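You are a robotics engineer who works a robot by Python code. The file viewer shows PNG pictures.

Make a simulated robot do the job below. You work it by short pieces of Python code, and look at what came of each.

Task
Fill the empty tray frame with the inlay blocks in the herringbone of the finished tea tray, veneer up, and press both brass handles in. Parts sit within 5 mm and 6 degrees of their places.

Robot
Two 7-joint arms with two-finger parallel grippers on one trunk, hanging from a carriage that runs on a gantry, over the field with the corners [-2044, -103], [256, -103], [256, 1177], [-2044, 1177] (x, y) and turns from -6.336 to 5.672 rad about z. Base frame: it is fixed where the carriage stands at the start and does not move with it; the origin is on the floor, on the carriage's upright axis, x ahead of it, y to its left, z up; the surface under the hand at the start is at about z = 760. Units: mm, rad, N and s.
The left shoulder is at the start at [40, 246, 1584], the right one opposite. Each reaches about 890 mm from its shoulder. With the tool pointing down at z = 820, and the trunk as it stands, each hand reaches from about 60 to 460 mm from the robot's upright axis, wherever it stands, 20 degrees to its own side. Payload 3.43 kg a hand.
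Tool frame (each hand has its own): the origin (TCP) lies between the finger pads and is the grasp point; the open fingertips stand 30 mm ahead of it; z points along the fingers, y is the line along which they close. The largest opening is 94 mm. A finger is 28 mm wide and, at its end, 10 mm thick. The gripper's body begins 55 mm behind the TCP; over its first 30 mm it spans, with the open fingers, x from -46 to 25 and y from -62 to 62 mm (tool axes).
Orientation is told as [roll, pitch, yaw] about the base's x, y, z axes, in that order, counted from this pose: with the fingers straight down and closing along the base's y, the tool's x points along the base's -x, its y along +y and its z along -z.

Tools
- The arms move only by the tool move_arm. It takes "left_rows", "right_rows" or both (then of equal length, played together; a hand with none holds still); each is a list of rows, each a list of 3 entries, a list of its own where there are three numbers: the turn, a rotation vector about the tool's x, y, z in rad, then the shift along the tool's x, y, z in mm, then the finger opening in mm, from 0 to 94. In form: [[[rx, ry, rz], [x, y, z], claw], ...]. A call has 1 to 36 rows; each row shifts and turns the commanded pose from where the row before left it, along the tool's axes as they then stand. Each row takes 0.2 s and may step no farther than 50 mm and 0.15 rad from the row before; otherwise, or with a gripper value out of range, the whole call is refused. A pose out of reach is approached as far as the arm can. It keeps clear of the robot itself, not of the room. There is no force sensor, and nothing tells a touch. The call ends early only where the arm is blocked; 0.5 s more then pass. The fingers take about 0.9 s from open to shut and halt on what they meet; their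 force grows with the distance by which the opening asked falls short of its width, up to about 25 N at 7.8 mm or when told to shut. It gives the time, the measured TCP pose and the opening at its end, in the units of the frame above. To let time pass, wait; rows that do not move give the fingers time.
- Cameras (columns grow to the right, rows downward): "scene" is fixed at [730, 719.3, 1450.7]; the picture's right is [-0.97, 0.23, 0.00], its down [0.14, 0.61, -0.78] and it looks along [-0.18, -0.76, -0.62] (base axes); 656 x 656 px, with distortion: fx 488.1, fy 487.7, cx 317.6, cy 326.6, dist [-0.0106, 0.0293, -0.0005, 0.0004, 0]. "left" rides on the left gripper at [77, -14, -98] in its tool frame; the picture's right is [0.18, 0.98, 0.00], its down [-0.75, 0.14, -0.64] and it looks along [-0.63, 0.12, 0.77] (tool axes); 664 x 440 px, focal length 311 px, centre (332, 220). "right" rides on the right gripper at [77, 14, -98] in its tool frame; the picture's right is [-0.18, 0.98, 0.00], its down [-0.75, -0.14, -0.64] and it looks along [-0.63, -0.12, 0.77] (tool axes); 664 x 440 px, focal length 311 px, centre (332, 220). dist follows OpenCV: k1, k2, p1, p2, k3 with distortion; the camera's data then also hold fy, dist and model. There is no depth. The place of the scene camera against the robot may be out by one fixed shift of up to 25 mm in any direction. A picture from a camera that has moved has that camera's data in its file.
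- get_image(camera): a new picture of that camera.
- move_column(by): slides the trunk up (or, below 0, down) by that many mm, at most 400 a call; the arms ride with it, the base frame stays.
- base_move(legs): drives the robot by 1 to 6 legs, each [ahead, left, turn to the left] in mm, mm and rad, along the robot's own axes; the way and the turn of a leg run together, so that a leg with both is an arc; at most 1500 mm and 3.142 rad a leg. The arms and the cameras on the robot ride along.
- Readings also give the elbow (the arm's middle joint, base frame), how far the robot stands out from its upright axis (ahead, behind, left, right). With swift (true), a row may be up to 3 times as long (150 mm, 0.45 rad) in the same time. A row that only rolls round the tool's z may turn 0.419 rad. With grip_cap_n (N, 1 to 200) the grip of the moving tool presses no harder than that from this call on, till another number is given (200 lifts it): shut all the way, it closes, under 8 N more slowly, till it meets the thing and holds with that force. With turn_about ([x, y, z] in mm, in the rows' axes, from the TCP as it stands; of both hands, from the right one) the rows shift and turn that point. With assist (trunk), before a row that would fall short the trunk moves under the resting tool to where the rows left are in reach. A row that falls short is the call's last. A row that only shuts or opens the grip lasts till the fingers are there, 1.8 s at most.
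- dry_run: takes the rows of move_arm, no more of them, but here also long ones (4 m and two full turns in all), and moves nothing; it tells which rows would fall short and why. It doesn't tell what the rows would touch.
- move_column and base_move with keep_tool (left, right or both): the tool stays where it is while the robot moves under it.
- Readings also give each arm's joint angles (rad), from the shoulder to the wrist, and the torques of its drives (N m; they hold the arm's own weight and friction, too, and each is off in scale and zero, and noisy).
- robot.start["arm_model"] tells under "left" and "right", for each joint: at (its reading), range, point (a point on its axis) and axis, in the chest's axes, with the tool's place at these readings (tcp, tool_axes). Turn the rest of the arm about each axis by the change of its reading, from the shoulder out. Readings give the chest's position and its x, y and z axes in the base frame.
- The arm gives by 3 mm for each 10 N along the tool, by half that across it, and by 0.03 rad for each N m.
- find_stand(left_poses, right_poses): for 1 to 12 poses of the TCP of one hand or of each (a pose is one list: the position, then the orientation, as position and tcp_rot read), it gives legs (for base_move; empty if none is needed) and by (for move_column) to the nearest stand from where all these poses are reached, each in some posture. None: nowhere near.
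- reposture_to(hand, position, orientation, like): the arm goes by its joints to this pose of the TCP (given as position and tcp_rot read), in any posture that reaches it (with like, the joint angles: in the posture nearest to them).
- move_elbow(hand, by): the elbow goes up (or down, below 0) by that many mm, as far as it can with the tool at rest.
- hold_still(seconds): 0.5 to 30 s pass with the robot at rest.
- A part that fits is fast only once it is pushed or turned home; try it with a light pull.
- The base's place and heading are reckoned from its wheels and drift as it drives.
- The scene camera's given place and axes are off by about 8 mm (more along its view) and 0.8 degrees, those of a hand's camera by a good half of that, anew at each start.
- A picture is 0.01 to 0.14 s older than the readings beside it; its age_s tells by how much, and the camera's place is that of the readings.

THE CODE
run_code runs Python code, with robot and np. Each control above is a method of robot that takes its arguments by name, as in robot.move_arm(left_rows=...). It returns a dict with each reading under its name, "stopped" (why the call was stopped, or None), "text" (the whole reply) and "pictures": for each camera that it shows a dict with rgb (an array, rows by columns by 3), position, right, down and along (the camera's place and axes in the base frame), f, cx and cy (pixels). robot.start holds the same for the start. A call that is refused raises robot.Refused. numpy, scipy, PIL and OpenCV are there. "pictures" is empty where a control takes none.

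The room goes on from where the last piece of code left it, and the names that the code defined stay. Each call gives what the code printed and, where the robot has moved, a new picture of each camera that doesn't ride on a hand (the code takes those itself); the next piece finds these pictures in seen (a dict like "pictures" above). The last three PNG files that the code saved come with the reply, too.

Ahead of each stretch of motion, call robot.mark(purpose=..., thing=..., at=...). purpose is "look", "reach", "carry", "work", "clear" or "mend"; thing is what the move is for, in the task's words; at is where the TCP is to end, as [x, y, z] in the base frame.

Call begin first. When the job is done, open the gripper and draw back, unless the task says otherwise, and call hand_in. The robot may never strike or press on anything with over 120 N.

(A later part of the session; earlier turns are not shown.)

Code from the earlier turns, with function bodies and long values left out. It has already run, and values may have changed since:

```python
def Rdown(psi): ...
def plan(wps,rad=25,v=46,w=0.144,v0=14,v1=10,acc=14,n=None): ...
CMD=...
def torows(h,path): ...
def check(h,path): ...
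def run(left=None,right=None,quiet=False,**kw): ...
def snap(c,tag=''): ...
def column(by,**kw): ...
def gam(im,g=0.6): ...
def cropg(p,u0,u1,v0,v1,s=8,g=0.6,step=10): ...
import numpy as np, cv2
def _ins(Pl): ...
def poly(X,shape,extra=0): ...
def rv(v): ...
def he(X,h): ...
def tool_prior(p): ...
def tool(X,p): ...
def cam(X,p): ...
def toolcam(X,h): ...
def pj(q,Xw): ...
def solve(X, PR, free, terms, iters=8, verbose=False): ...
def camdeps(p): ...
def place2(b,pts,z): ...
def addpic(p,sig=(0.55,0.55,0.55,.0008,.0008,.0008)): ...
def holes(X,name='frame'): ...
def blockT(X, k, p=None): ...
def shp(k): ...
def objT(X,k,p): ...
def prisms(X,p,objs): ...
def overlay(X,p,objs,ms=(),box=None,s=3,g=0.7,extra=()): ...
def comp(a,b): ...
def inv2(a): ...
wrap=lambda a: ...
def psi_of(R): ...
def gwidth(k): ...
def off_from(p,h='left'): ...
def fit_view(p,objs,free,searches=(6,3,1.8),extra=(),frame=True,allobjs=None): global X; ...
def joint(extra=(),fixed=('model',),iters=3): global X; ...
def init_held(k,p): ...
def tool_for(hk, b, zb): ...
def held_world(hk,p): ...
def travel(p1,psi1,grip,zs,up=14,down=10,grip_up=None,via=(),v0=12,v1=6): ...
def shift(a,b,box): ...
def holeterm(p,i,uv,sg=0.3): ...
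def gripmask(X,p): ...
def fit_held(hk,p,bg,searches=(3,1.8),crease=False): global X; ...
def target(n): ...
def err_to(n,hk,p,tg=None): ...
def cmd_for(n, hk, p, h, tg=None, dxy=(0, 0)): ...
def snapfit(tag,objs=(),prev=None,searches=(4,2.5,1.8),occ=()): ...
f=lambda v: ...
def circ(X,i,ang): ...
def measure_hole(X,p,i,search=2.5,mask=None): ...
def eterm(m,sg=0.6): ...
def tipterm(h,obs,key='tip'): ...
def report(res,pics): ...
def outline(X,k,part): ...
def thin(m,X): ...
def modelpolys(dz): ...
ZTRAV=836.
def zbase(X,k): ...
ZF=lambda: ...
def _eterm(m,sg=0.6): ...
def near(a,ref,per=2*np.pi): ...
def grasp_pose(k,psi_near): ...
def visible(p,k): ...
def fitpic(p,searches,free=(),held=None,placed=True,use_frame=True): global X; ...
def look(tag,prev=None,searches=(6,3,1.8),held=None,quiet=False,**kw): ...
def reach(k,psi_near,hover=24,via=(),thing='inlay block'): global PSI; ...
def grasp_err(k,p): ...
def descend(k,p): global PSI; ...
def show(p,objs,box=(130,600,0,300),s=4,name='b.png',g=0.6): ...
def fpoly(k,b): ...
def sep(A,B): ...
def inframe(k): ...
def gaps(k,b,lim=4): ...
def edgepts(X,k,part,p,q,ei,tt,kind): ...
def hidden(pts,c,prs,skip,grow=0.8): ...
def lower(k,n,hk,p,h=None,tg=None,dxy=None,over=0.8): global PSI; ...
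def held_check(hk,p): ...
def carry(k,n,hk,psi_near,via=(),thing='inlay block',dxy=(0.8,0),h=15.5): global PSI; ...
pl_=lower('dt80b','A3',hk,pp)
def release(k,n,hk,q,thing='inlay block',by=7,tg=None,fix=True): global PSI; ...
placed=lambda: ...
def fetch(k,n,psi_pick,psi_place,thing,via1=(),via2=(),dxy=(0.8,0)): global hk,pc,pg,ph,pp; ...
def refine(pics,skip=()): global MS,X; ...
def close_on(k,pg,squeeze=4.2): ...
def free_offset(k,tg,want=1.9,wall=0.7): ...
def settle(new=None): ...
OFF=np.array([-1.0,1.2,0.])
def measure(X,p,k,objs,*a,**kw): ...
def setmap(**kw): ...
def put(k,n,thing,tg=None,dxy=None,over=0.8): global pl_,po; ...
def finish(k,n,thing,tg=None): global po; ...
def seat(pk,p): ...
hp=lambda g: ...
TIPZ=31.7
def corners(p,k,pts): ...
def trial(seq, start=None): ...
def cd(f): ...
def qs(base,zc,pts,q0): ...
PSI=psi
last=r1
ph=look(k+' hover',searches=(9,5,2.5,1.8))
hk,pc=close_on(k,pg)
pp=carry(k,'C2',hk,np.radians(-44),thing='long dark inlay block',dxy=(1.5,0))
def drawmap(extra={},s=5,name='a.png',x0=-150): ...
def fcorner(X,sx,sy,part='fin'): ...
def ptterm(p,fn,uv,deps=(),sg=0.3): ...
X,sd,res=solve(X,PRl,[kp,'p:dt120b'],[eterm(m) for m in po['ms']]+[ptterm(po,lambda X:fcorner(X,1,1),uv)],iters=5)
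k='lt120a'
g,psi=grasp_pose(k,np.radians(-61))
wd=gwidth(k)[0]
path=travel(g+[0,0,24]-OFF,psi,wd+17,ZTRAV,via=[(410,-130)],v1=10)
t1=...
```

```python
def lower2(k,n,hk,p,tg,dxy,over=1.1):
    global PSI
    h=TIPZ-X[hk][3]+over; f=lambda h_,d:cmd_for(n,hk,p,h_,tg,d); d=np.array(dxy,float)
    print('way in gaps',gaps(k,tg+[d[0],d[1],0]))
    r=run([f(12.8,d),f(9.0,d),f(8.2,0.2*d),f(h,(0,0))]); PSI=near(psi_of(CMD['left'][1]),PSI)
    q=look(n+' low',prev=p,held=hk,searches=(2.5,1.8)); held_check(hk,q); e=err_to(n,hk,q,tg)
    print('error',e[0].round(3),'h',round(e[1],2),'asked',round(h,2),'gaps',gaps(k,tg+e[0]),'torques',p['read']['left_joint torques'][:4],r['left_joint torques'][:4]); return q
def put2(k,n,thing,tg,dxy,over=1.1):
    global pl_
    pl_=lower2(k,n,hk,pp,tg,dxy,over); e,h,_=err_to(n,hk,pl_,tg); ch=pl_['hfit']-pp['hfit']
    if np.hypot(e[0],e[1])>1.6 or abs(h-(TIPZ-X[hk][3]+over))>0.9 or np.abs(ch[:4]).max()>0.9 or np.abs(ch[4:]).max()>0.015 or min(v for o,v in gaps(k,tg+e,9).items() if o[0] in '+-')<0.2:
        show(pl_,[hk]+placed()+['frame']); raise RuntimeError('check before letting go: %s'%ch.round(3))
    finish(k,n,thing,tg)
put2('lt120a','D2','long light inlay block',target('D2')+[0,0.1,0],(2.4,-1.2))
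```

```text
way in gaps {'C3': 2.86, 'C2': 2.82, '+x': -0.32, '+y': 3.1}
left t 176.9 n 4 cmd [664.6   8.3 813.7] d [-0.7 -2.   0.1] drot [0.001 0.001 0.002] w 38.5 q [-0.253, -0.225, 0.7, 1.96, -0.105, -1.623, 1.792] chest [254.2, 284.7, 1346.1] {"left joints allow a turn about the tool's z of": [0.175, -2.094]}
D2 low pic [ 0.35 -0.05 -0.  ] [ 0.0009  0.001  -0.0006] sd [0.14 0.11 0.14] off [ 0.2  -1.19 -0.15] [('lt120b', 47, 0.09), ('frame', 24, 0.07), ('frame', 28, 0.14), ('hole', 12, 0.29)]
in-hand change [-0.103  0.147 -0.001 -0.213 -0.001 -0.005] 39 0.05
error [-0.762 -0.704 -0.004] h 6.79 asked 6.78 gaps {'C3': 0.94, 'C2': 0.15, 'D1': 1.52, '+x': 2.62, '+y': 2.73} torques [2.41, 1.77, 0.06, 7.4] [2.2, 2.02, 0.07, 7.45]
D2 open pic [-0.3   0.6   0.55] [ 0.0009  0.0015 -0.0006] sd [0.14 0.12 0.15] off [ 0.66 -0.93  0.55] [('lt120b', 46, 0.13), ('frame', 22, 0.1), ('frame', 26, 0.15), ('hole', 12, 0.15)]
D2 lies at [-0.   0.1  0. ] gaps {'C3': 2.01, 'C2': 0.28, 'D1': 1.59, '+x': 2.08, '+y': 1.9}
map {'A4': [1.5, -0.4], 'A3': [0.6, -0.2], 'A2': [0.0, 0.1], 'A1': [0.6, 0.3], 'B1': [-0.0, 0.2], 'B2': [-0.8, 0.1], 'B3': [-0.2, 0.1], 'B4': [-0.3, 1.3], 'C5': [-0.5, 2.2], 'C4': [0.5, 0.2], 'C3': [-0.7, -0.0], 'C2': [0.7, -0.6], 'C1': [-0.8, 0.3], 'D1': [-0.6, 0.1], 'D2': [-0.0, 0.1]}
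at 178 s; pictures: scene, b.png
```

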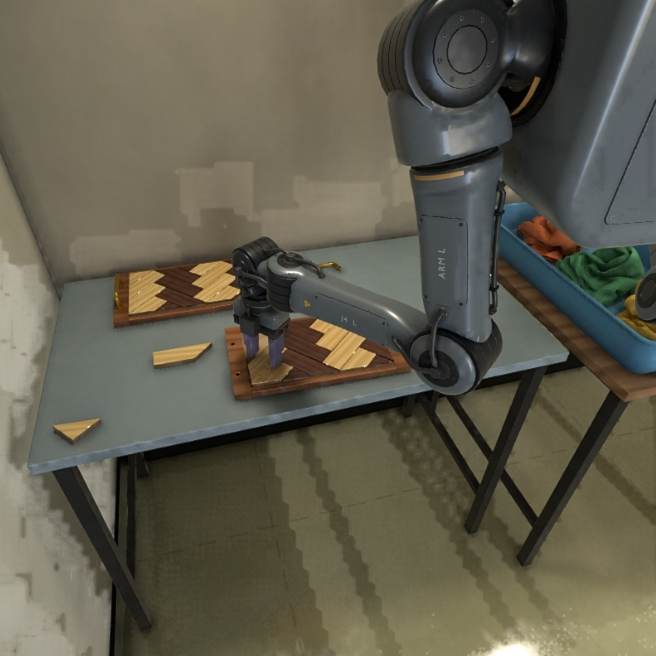

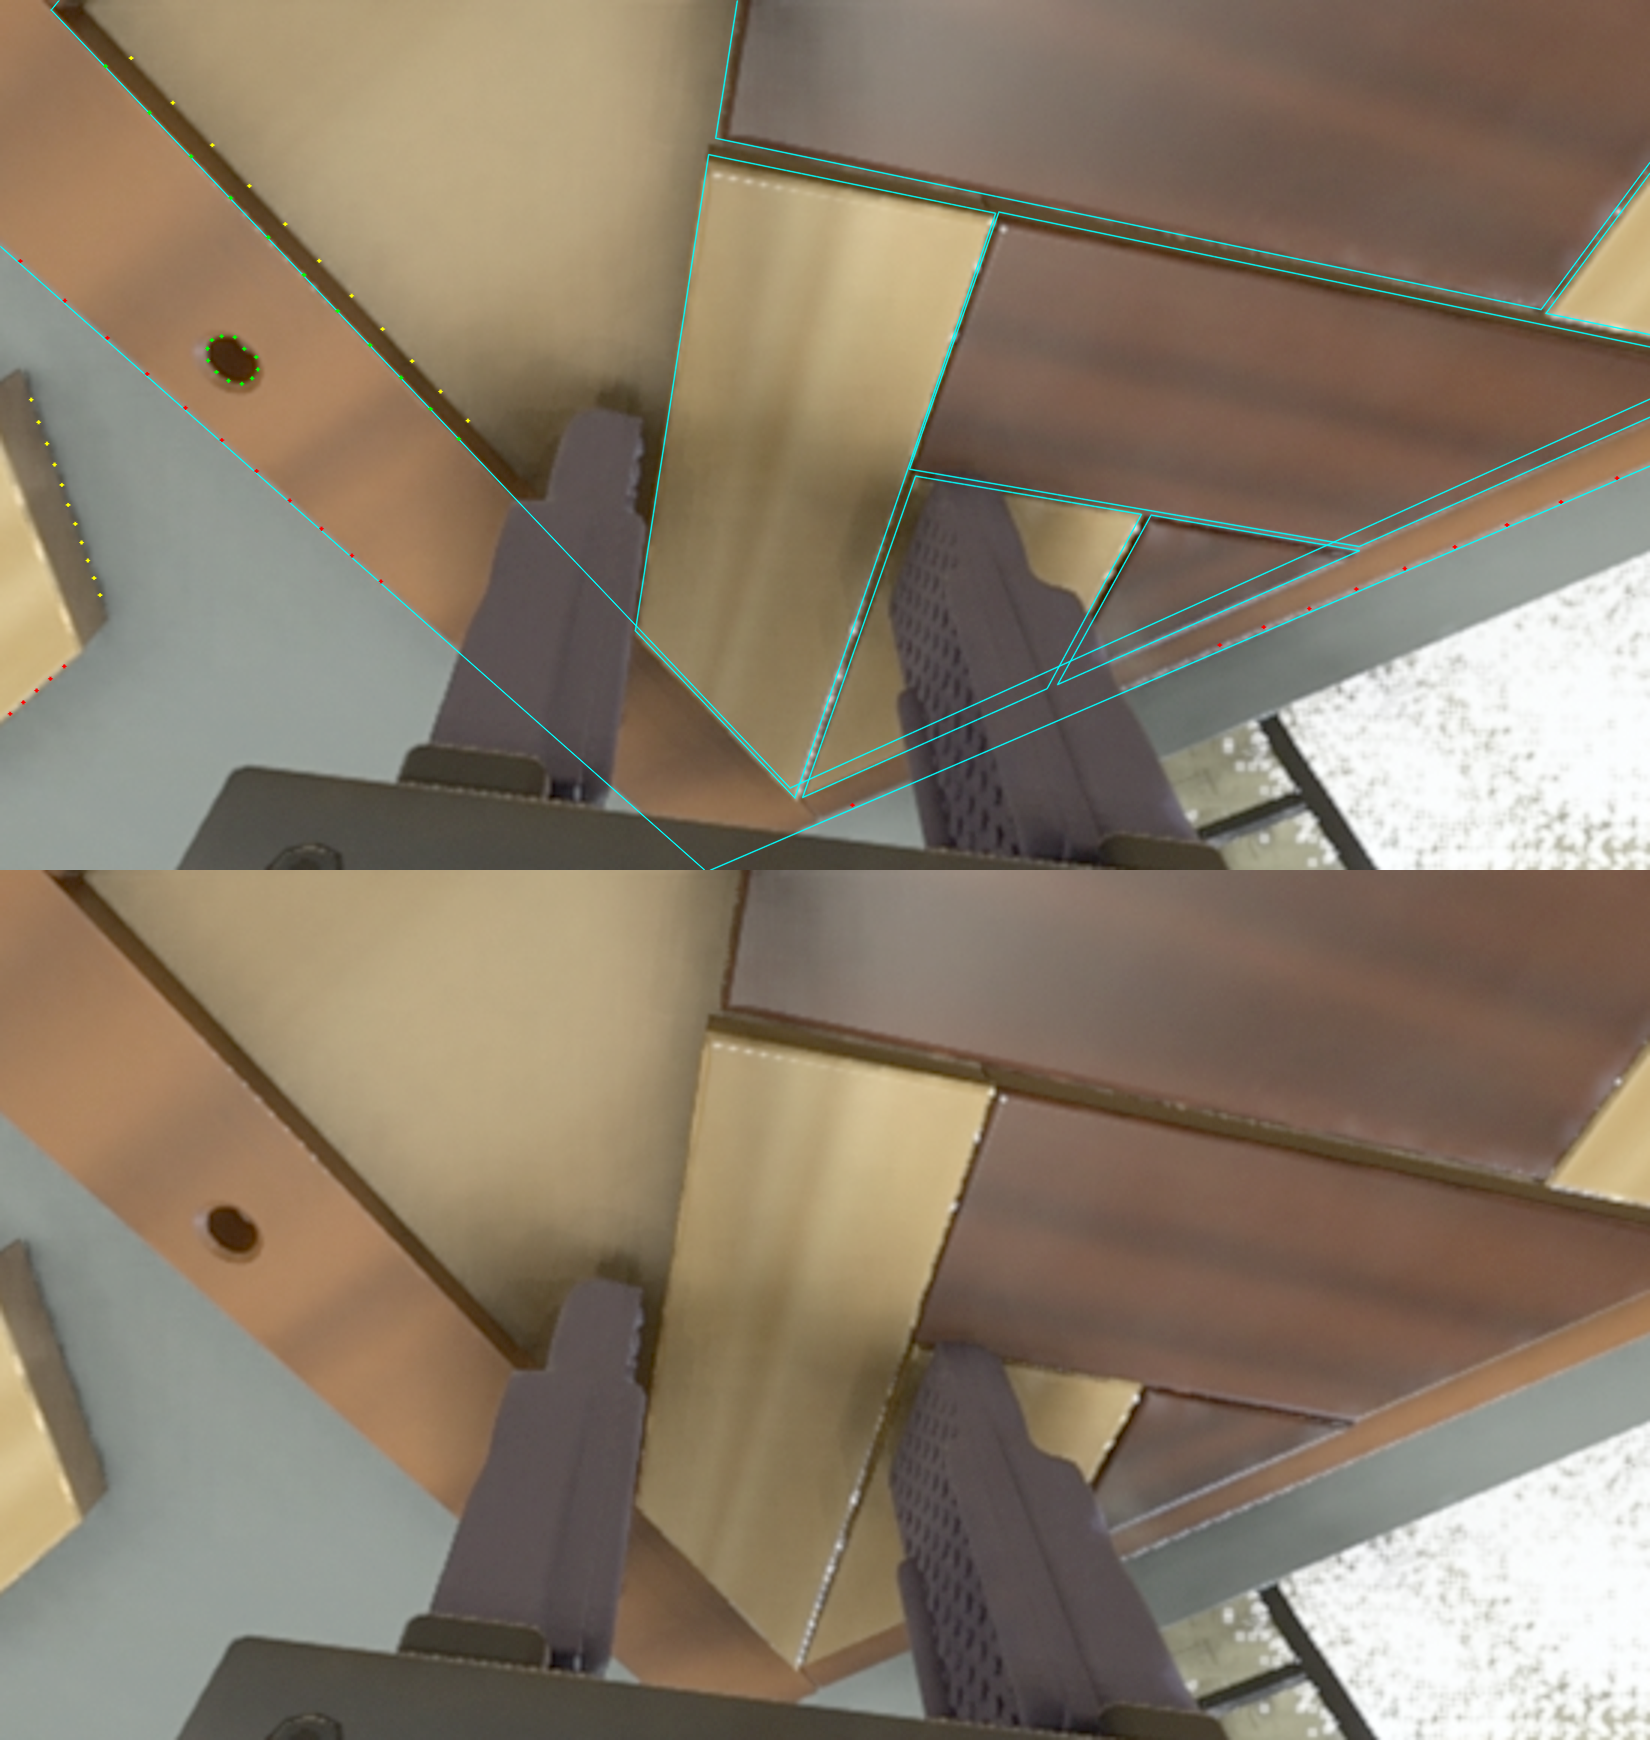

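```python
k='lt120b'; g,psi=grasp_pose(k,np.radians(3)); wd=gwidth(k)[0]
path=travel(g+[0,0,24]-OFF,psi,wd+17,ZTRAV,v1=10)
t1=check('left',path+[(g-OFF,Rdown(psi),wd+13),(g-OFF+[0,0,38],Rdown(psi),wd),(np.array([667,-50,836.]),Rdown(np.radians(-134)),wd),(np.array([667,-50,812.]),Rdown(np.radians(-134)),wd)]); print(t1); assert 'every row' in t1
fetch('lt120b','D3',3,-134,'long light inlay block',dxy=(1.0,-0.5))
```

```text
every row is in reach
left t 180.1 n 9 cmd [832.8 -55.8 821.5] d [ 0.4 -1.7  1.8] drot [ 0.002 -0.006  0.004] w 55.0 q [0.101, 0.117, 0.99, 1.492, -0.353, -1.648, 1.042] chest [254.1, 284.7, 1346.1] {"left joints allow a turn about the tool's z of": [4.887, -3.491]}
lt120b hover pic [-0.97 -0.19 -0.4 ] [-0.      0.0002 -0.0001] sd [0.52 0.45 0.49] off [ 0.06 -1.63  1.07] [('lt120b', 27, 0.13)]
block moved in the fit by [0.379 0.074 0.002]
left t 181.3 n 4 cmd [832.1 -52.9 796.5] d [ 0.2 -1.   1. ] drot [ 0.005 -0.006 -0.   ] w 52.1 q [0.08, 0.127, 0.972, 1.426, -0.342, -1.576, 1.04] chest [254.1, 284.7, 1346.1] {"left joints allow a turn about the tool's z of": [5.934, -4.712]}
lt120b grasp pic [-0.19 -0.49 -0.17] [-0.      0.0001 -0.0002] sd [0.55 0.45 0.47] off [ 0.15 -0.74  0.31] [('lt120b', 31, 0.15)]
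grasp error [-0.03 -0.7   0.76] 0.0062
left t 182.2 n 2 cmd [832.1 -52.9 797.2] d [ 0.1 -0.8  0.6] drot [ 0.005 -0.006 -0.   ] w 38.4 q [0.082, 0.126, 0.974, 1.429, -0.342, -1.578, 1.038] chest [254.1, 284.7, 1346.1] {"left joints allow a turn about the tool's z of": [5.934, -4.887]}
lt120b closed pic [-0.07 -0.83 -0.18] [-0.      0.     -0.0001] sd [0.55 0.45 0.47] off [ 0.6  -0.76  0.35] [('lt120b', 13, 0.06)]
prior [ 1.387 -0.     3.14  26.321  0.     0.   ]
held:lt120b [ 1.382  0.107  3.141 26.416  0.     0.   ] [0.1   0.063 0.001 0.173 0.001 0.001] 47 0.18
depth 5.28 width 38.4
left t 187.9 n 21 cmd [667.4 -51.4 822.5] d [-0.3 -0.1  1.6] drot [ 0.004  0.001 -0.001] w 38.0 q [-0.112, -0.141, 0.7, 1.848, -0.346, -1.681, -1.086] chest [254.1, 284.7, 1346.1] {"left joints allow a turn about the tool's z of": [2.618, -5.236]}
D3 hover pic [-0.09 -0.91 -0.32] [0.0001 0.     0.0002] sd [0.09 0.2  0.23] off [-0.24 -1.12  0.49] [('frame', 6, 0.18), ('frame', 26, 0.05), ('hole', 12, 0.45)]
in-hand change [ 0.182  0.188  0.003 -0.022  0.001  0.001] 14 0.07
error to place [ 2.409 -2.515  0.002] 15.8 [ 0.0009 -0.0031  1.    ] gaps there {'C4': 0.53, 'C3': 1.84, 'D2': 1.27, '+x': 2.08, '-y': 1.4}
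at 188 s; pictures: scene, a.png, b.png
```

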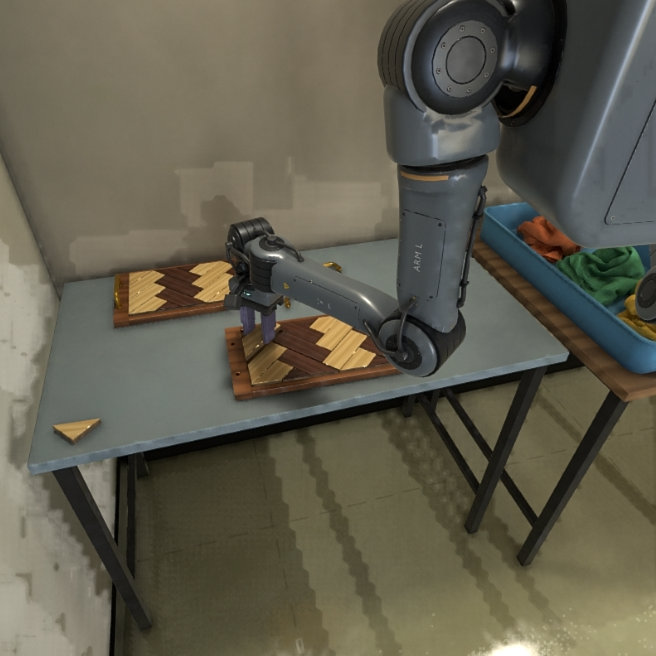

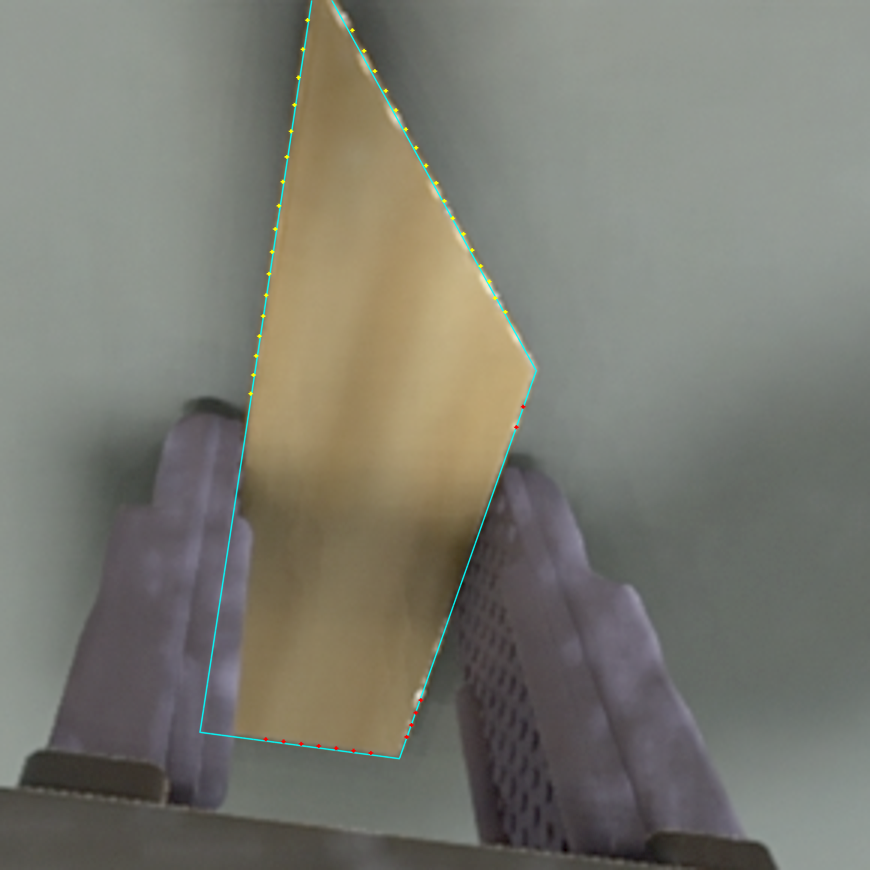

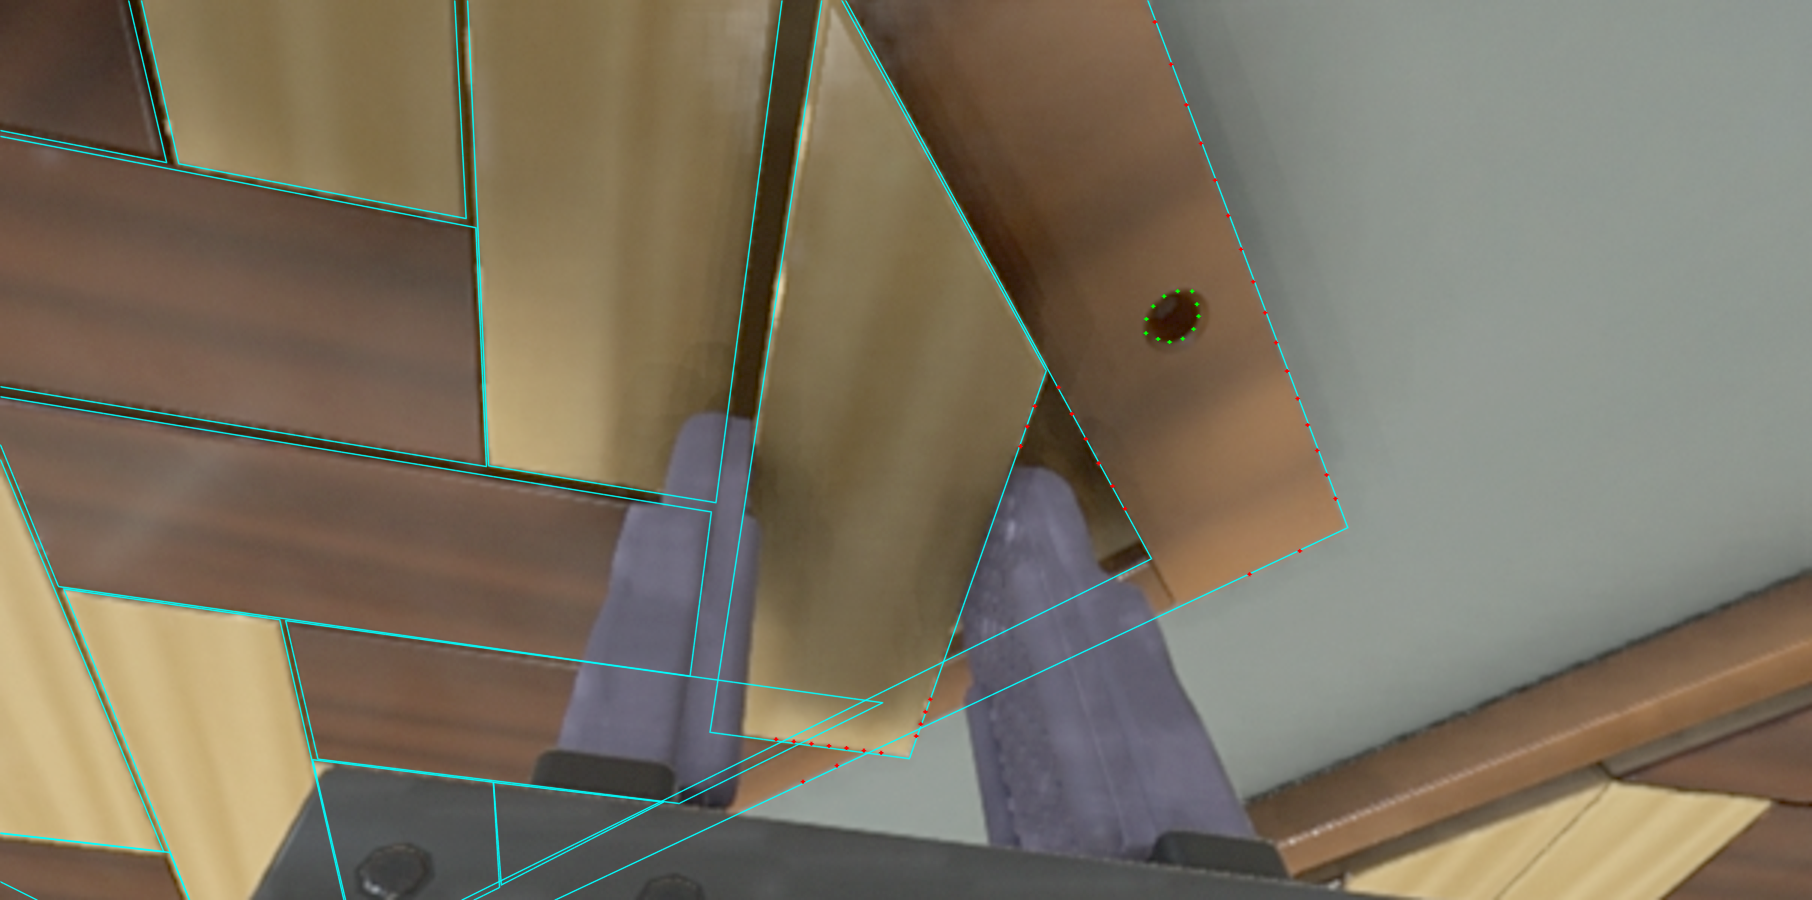

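```python
put2('lt120b','D3','long light inlay block',target('D3')+[0.1,0.5,0],(2.5,0))
```

```text
way in gaps {'C4': 2.72, 'C3': 3.33, 'D2': 2.76, '+x': -0.52, '-y': 1.9}
left t 189.0 n 4 cmd [665.1 -48.4 813.1] d [ 0.2 -1.   0.1] drot [ 0.005 -0.001  0.003] w 38.0 q [-0.126, -0.14, 0.691, 1.831, -0.344, -1.655, -1.077] chest [254.1, 284.7, 1346.1] {"left joints allow a turn about the tool's z of": [2.618, -5.236]}
D3 low pic [ 0.04 -0.07  0.87] [0.0002 0.0007 0.0011] sd [0.07 0.2  0.2 ] off [ 0.37 -1.35  0.71] [('frame', 12, 0.17), ('frame', 29, 0.08), ('hole', 12, 0.25)]
in-hand change [ 0.106  0.17   0.004 -0.026  0.001  0.001] 14 0.07
error [ 0.626 -0.154  0.003] h 6.6 asked 6.38 gaps {'C4': 1.35, 'C3': 2.15, 'D2': 1.31, '+x': 1.38, '-y': 1.67} torques [4.39, 3.32, -0.13, 7.62] [4.42, 2.96, -0.23, 7.65]
D3 open pic [-0.09 -0.87  0.46] [0.0001 0.0002 0.0008] sd [0.07 0.19 0.2 ] off [-0.16 -0.83  0.7 ] [('p:lt120b', 21, 0.37), ('frame', 18, 0.13), ('frame', 28, 0.04), ('hole', 12, 0.37)]
D3 lies at [-0.059  0.662 -0.009] gaps {'C4': 0.79, 'C3': 0.94, 'D2': 0.68, '+x': 1.6, '-y': 2.25}
map {'A4': [1.5, -0.4], 'A3': [0.6, -0.2], 'A2': [0.0, 0.1], 'A1': [0.6, 0.3], 'B1': [-0.0, 0.2], 'B2': [-0.8, 0.1], 'B3': [-0.2, 0.1], 'B4': [-0.3, 1.3], 'C5': [-0.5, 2.2], 'C4': [0.5, 0.2], 'C3': [-0.7, -0.0], 'C2': [0.7, -0.6], 'C1': [-0.8, 0.3], 'D1': [-0.6, 0.1], 'D2': [-0.0, 0.1], 'D3': [-0.1, 0.7]}
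at 190 s; pictures: scene, b.png
```

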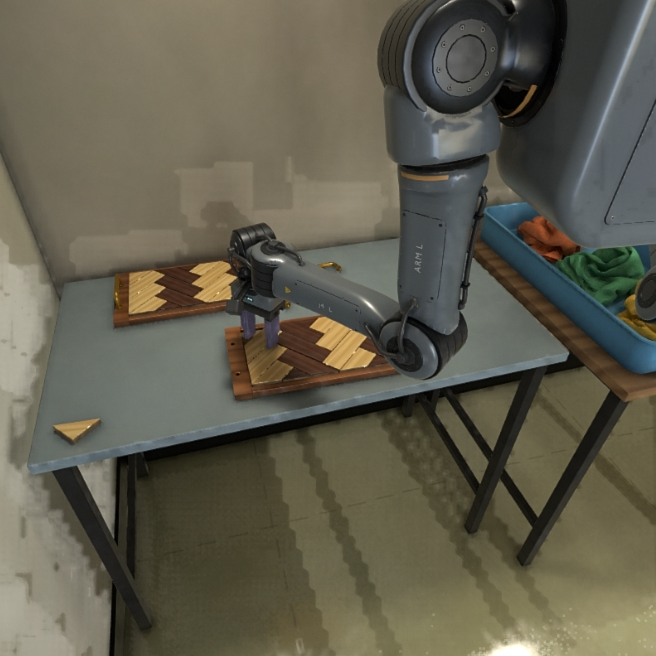

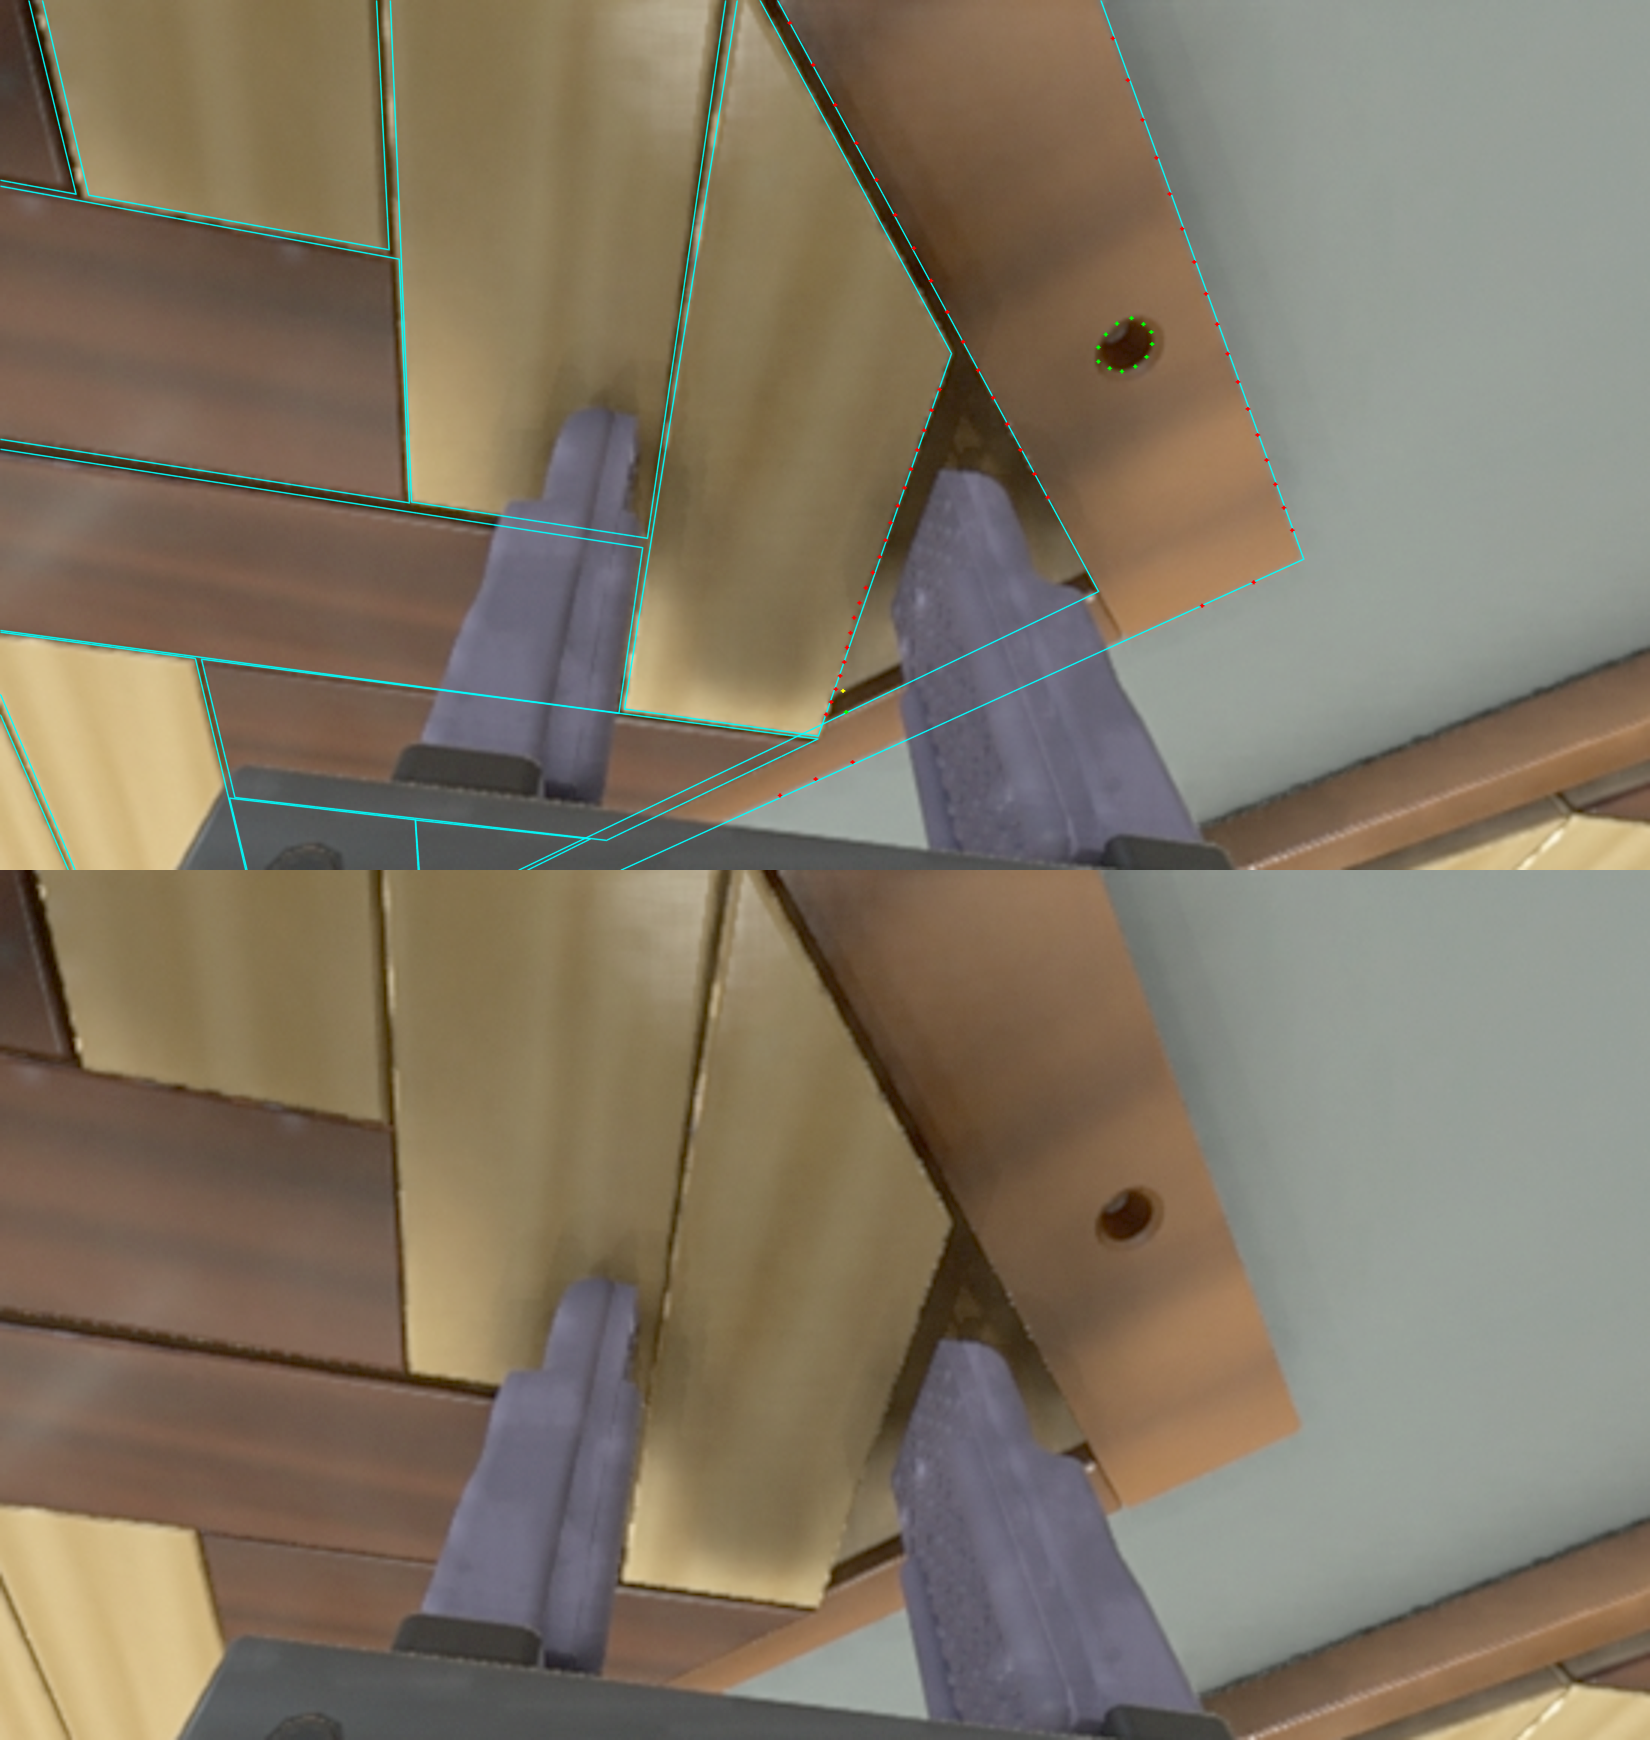

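```python
k='lb'; g,psi=grasp_pose(k,np.radians(-1)); wd=gwidth(k)[0]
path=travel(g+[0,0,24]-OFF,psi,wd+17,ZTRAV,v1=10)
t1=check('left',path+[(g-OFF,Rdown(psi),wd+13),(g-OFF+[0,0,38],Rdown(psi),wd),(np.array([690,-85,836.]),Rdown(np.radians(-134)),wd),(np.array([690,-85,812.]),Rdown(np.radians(-134)),wd)]); print(t1); assert 'every row' in t1
fetch('lb','D4',-1,-134,'large light inlay triangle',dxy=(0.5,0))
```

```text
every row is in reach
left t 194.2 n 20 cmd [1007.8  103.7  821.5] d [-2.2  1.2  0.2] drot [ 0.002 -0.002  0.002] w 54.4 q [0.119, 0.419, 1.306, 1.114, 0.421, -1.545, -0.134] chest [254.0, 284.7, 1346.1] {"left joints allow a turn about the tool's z of": [5.934, -5.061]}
lb hover pic [-0.57 -0.55 -0.21] [-0.      0.0001 -0.0001] sd [0.66 0.66 0.52] off [-1.63  0.49  0.34] [('lb', 13, 0.1)]
block moved in the fit by [0.222 0.215 0.001]
Traceback (most recent call last):
  File "code93", line 4, in <module>
    fetch('lb','D4',-1,-134,'large light inlay triangle',dxy=(0.5,0))
    ~~~~~^^^^^^^^^^^^^^^^^^^^^^^^^^^^^^^^^^^^^^^^^^^^^^^^^^^^^^^^^^^^
  File "code42", line 8, in fetch
    show(ph,[k],box=(0,664,0,330),s=3); raise RuntimeError('poor fit at the hover')
                                        ^^^^^^^^^^^^^^^^^^^^^^^^^^^^^^^^^^^^^^^^^^^
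RuntimeError: poor fit at the hover
at 194 s; pictures: scene, b.png
```

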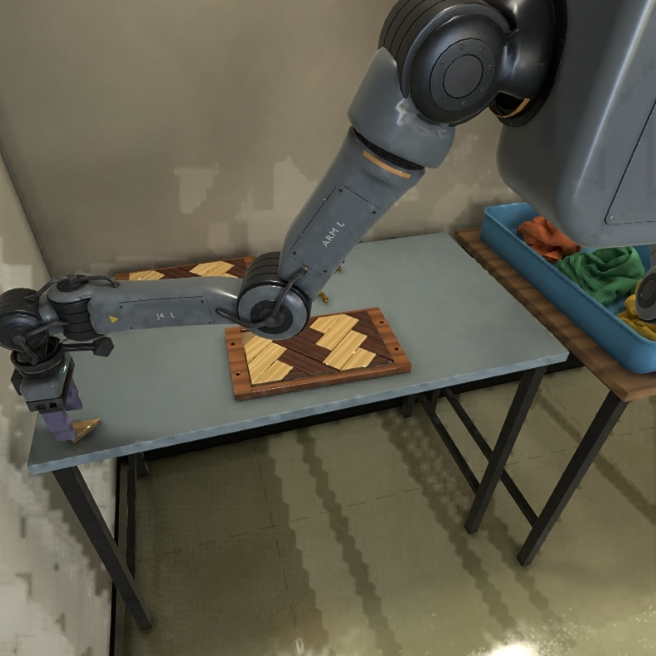

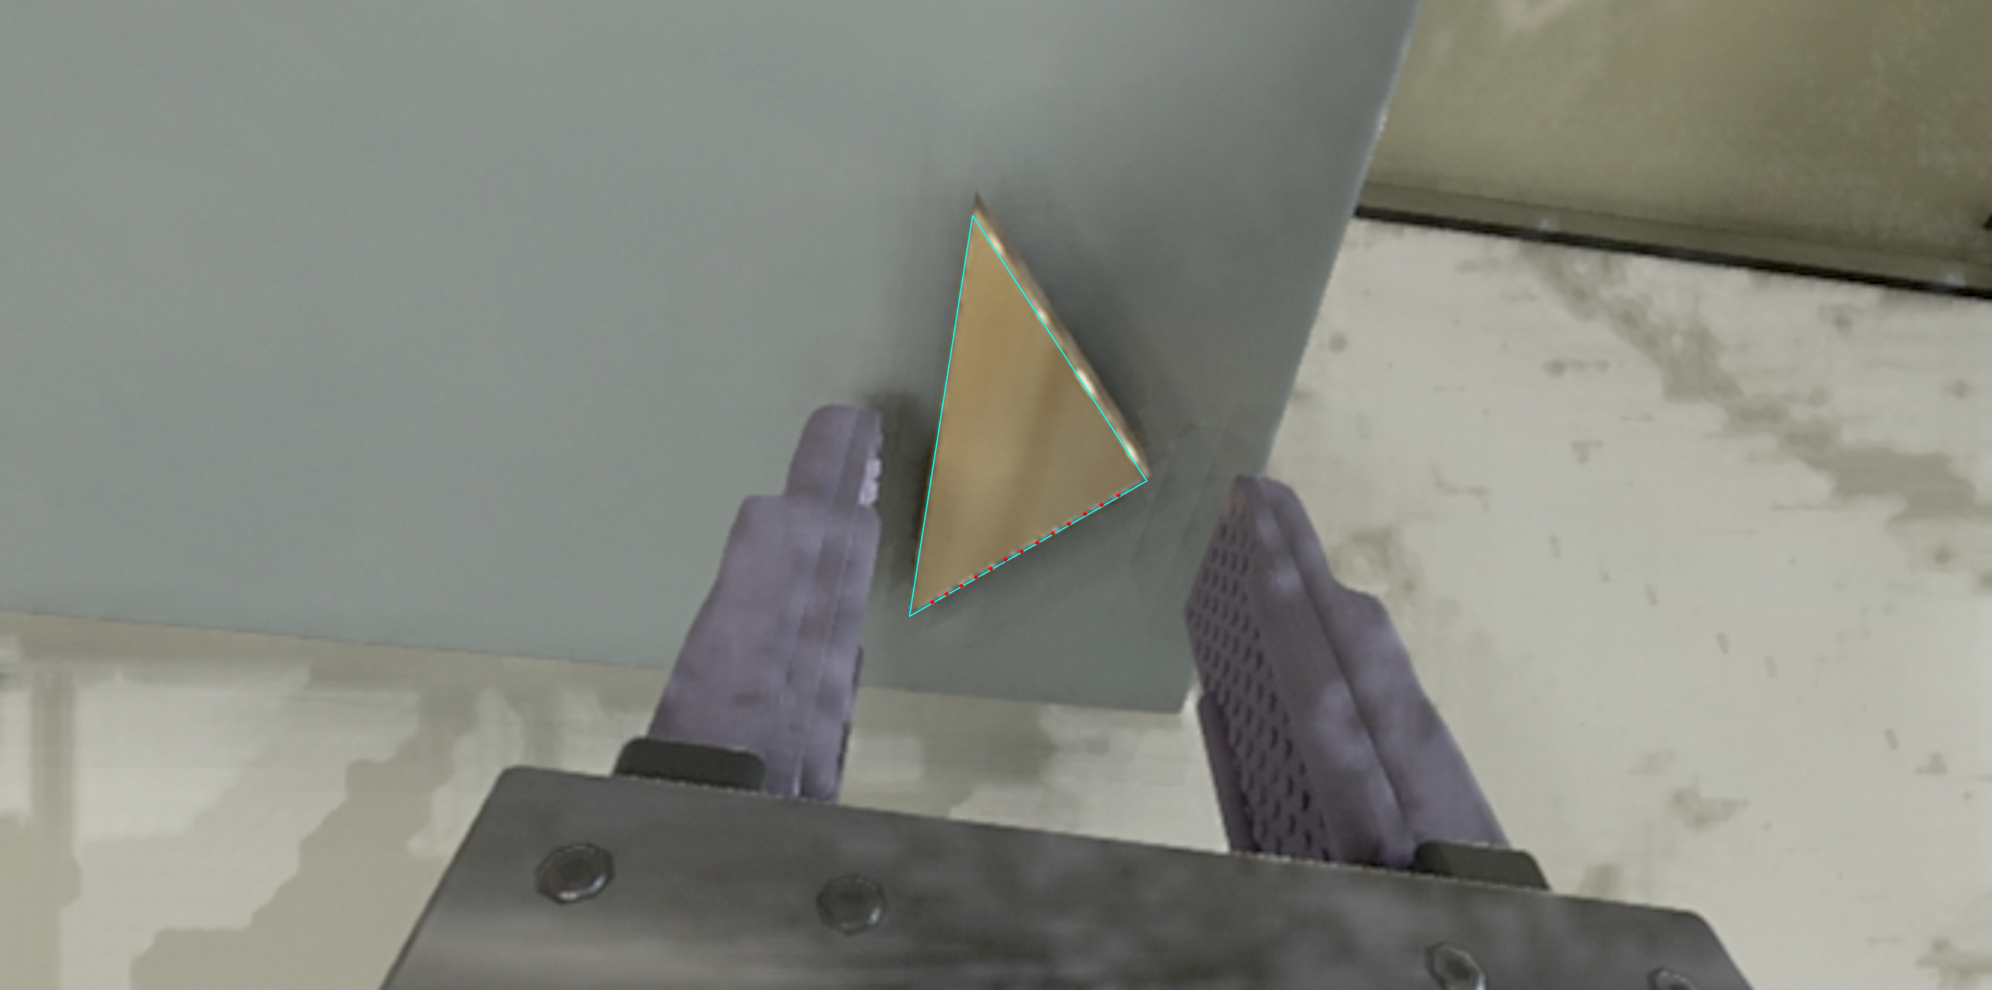

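```python
k='lb'; pg=descend(k,ph); d,da=grasp_err(k,pg)
if np.abs(d).max()>2 or abs(da)>0.03: show(pg,[k]); raise RuntimeError('off at the grasp')
hk,pc=close_on(k,pg)
show(pc,[hk],box=(230,520,0,290),s=3,name='a.png')
if abs(last['left_gripper_width']-gwidth(k)[0])>1.8: raise RuntimeError('grip width is off')
pp=carry(k,'D4',hk,np.radians(-134),thing='large light inlay triangle',dxy=(0.5,0))
show(pp,[hk]+placed()+['frame'],s=3,box=(60,664,0,300))
```

```text
left t 195.3 n 4 cmd [1008.7  104.7  797.2] d [ 0.8 -1.1  1.8] drot [ 0.002 -0.002  0.001] w 51.2 q [0.14, 0.429, 1.33, 1.026, 0.398, -1.466, -0.134] chest [254.2, 284.7, 1346.1] {"left joints allow a turn about the tool's z of": [5.76, -4.887]}
lb grasp pic [0.06 0.05 0.02] [ 0.  0. -0.] sd [0.66 0.67 0.51] off [ 0.27 -0.92  1.22] [('lb', 15, 0.08)]
grasp error [-1.93  1.39 -0.88] -0.0001
left t 196.4 n 2 cmd [1008.7  104.7  796.3] d [ 0.4 -0.7  2. ] drot [ 0.002 -0.004  0.001] w 38.1 q [0.141, 0.429, 1.332, 1.025, 0.398, -1.463, -0.134] chest [254.1, 284.7, 1346.1] {"left joints allow a turn about the tool's z of": [5.76, -4.887]}
lb closed pic [-0.59 -0.58 -0.26] [-0.      0.0001 -0.0001] sd [0.66 0.67 0.51] off [-0.35 -1.03  1.4 ] [('lb', 11, 0.14)]
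prior [ 1.946  0.125  3.14  26.388  0.     0.   ]
held:lb [ 2.277  0.299  3.141 26.126  0.    -0.   ] [0.13  0.067 0.002 0.228 0.001 0.001] 48 0.12
depth 5.57 width 38.1
left t 201.0 n 21 cmd [687.7 -86.6 822.2] d [-0.3 -1.2  1.1] drot [ 0.001 -0.001  0.   ] w 38.1 q [-0.019, -0.066, 0.703, 1.73, -0.368, -1.679, -1.056] chest [254.2, 284.7, 1346.1] {"left joints allow a turn about the tool's z of": [2.618, -5.236]}
D4 hover pic [-0.22 -0.17 -0.45] [ 0.0001 -0.     -0.0008] sd [0.06 0.16 0.26] off [-0.26 -0.84  0.12] [('frame', 10, 0.13), ('frame', 22, 0.08), ('hole', 11, 1.09)]
in-hand change [ 0.146 -0.162  0.002  0.044 -0.001  0.001] 44 0.05
error to place [ 1.967 -1.798  0.001] 15.42 [-0.0012 -0.0014  1.    ] gaps there {'C4': 2.03, 'D3': 1.47, '+x': 2.08, '-y': 1.15}
at 201 s; pictures: scene, a.png, b.png
```

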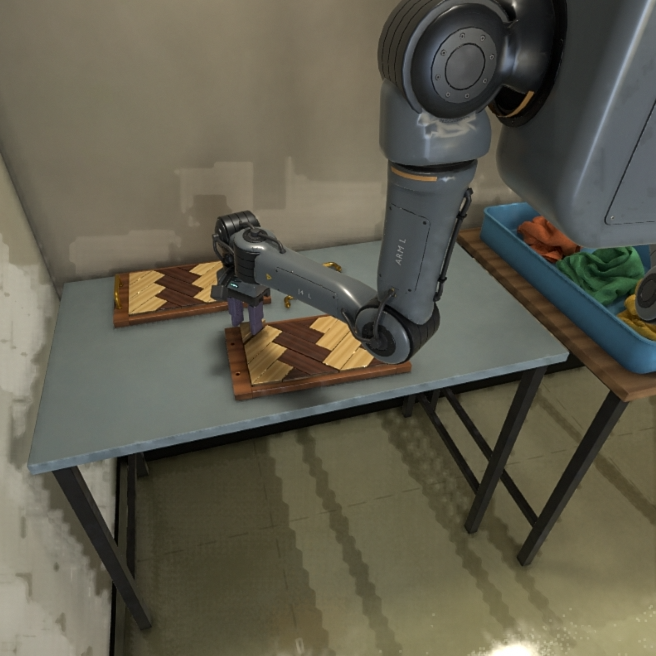

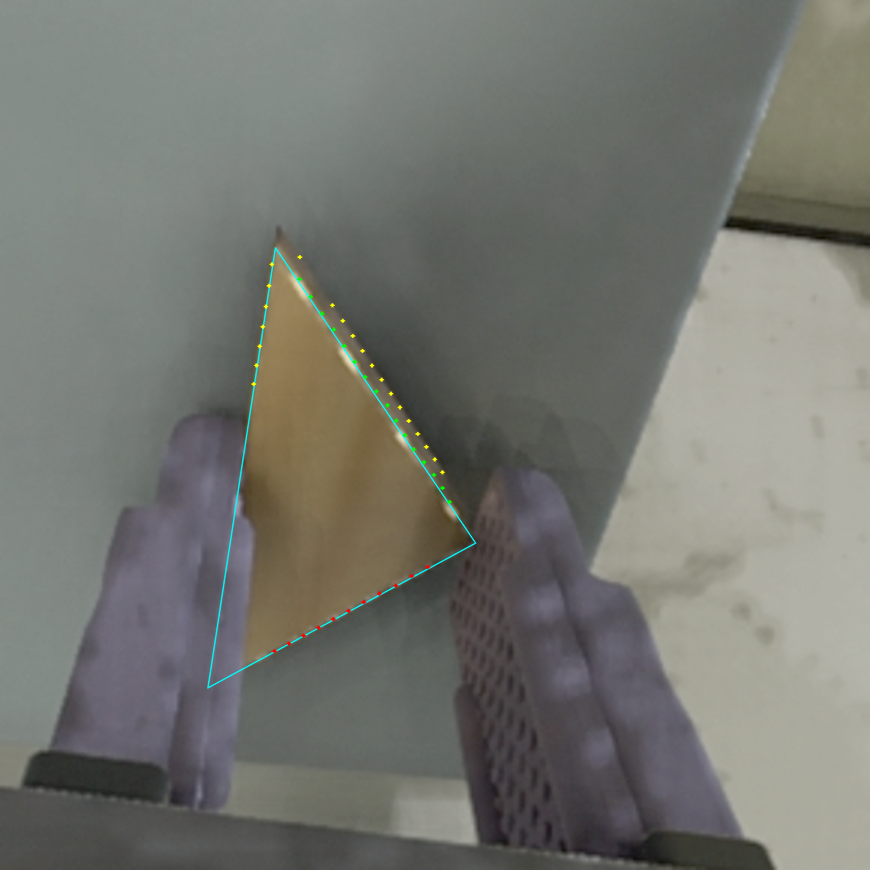

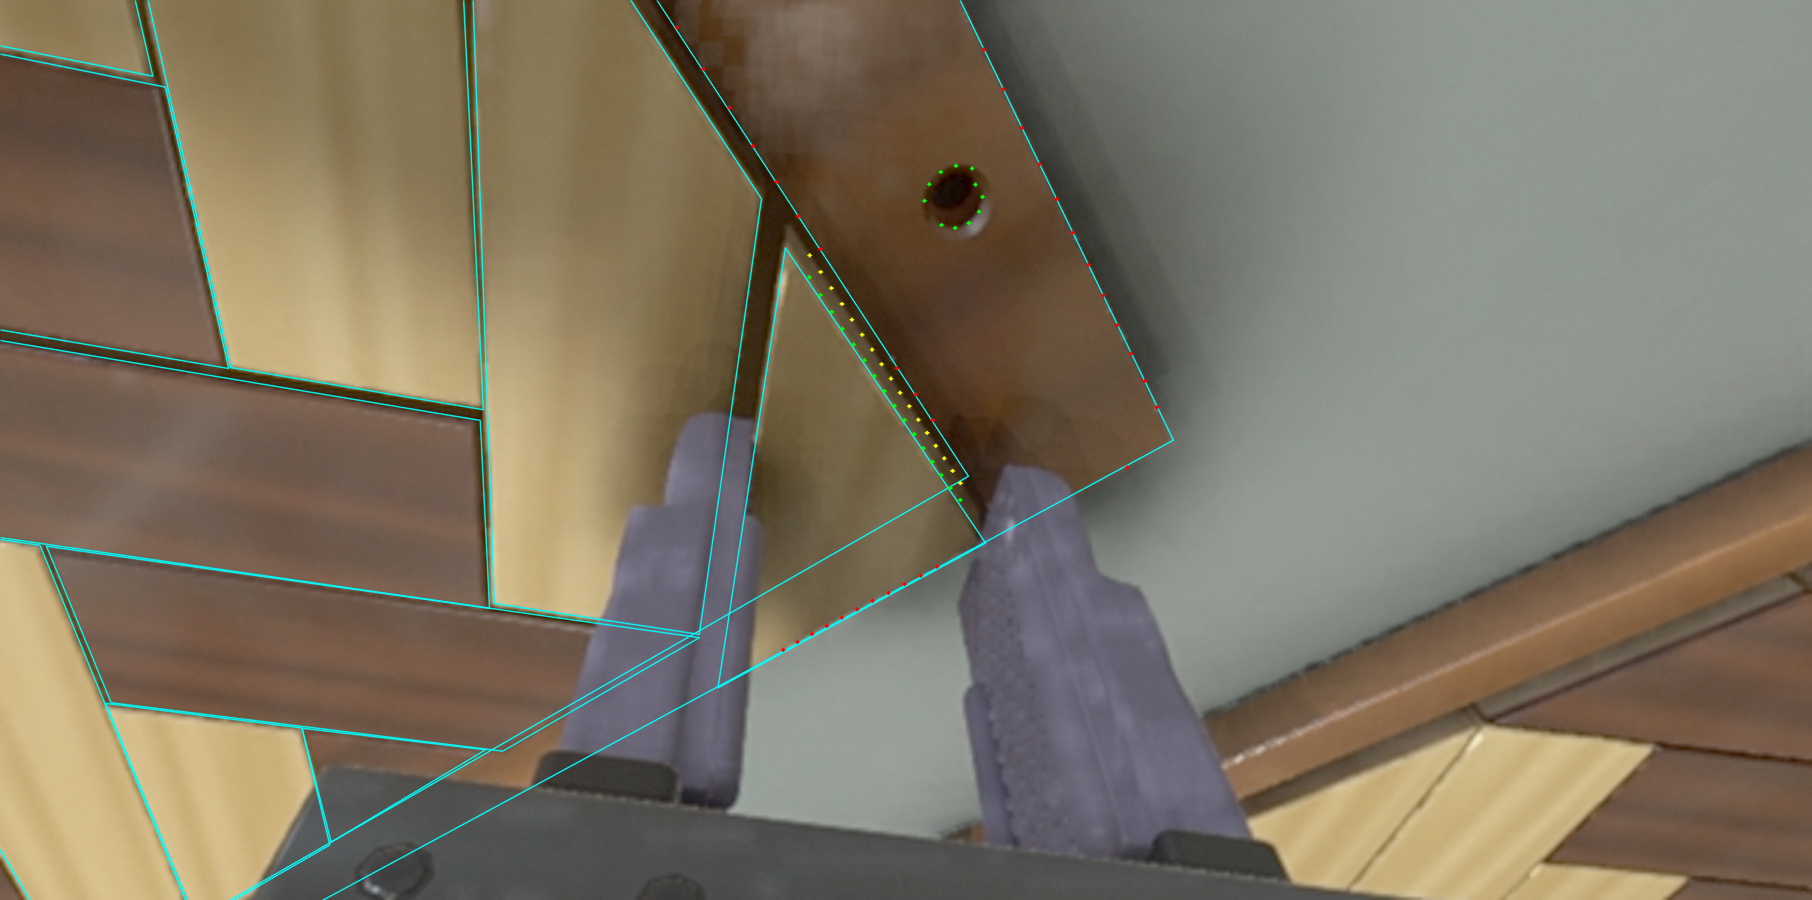

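```python
put2('lb','D4','large light inlay triangle',target('D4')+[0.3,0.5,0],(1.2,-1.0))
```

```text
way in gaps {'C4': 3.45, 'D3': 2.88, '+x': 0.58, '-y': 0.65}
left t 202.1 n 4 cmd [686.  -84.3 813.5] d [-0.9 -1.6 -0.5] drot [ 0.001 -0.001  0.004] w 38.1 q [-0.031, -0.065, 0.695, 1.714, -0.367, -1.655, -1.047] chest [254.1, 284.8, 1346.1] {"left joints allow a turn about the tool's z of": [2.618, -5.236]}
D4 low pic [-0.11 -0.61  0.86] [ 0.0001  0.0004 -0.0002] sd [0.06 0.15 0.24] off [-0.71 -1.14 -0.34] [('frame', 8, 0.18), ('frame', 27, 0.15), ('hole', 11, 0.9)]
in-hand change [-0.22   0.021  0.003 -0.019  0.001 -0.002] 41 0.08
error [-0.474 -0.268  0.002] h 6.22 asked 6.67 gaps {'C4': 1.83, 'D3': 1.1, '+x': 2.22, '-y': 1.3} torques [6.11, 4.47, 0.0, 7.5] [6.0, 4.7, -0.09, 7.47]
D4 open pic [ 0.18 -0.34  0.79] [ 0.0001  0.0003 -0.0006] sd [0.05 0.15 0.22] off [-1.09 -1.48 -0.16] [('frame', 15, 0.07), ('frame', 29, 0.13), ('hole', 11, 0.86)]
D4 lies at [0.3 0.5 0. ] gaps {'C4': 1.94, 'D3': 1.32, '+x': 1.78, '-y': 1.65}
map {'A4': [1.5, -0.4], 'A3': [0.6, -0.2], 'A2': [0.0, 0.1], 'A1': [0.6, 0.3], 'B1': [-0.0, 0.2], 'B2': [-0.8, 0.1], 'B3': [-0.2, 0.1], 'B4': [-0.3, 1.3], 'C5': [-0.5, 2.2], 'C4': [0.5, 0.2], 'C3': [-0.7, -0.0], 'C2': [0.7, -0.6], 'C1': [-0.8, 0.3], 'D1': [-0.6, 0.1], 'D2': [-0.0, 0.1], 'D3': [-0.1, 0.7], 'D4': [0.3, 0.5]}
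at 203 s; pictures: scene, b.png
```

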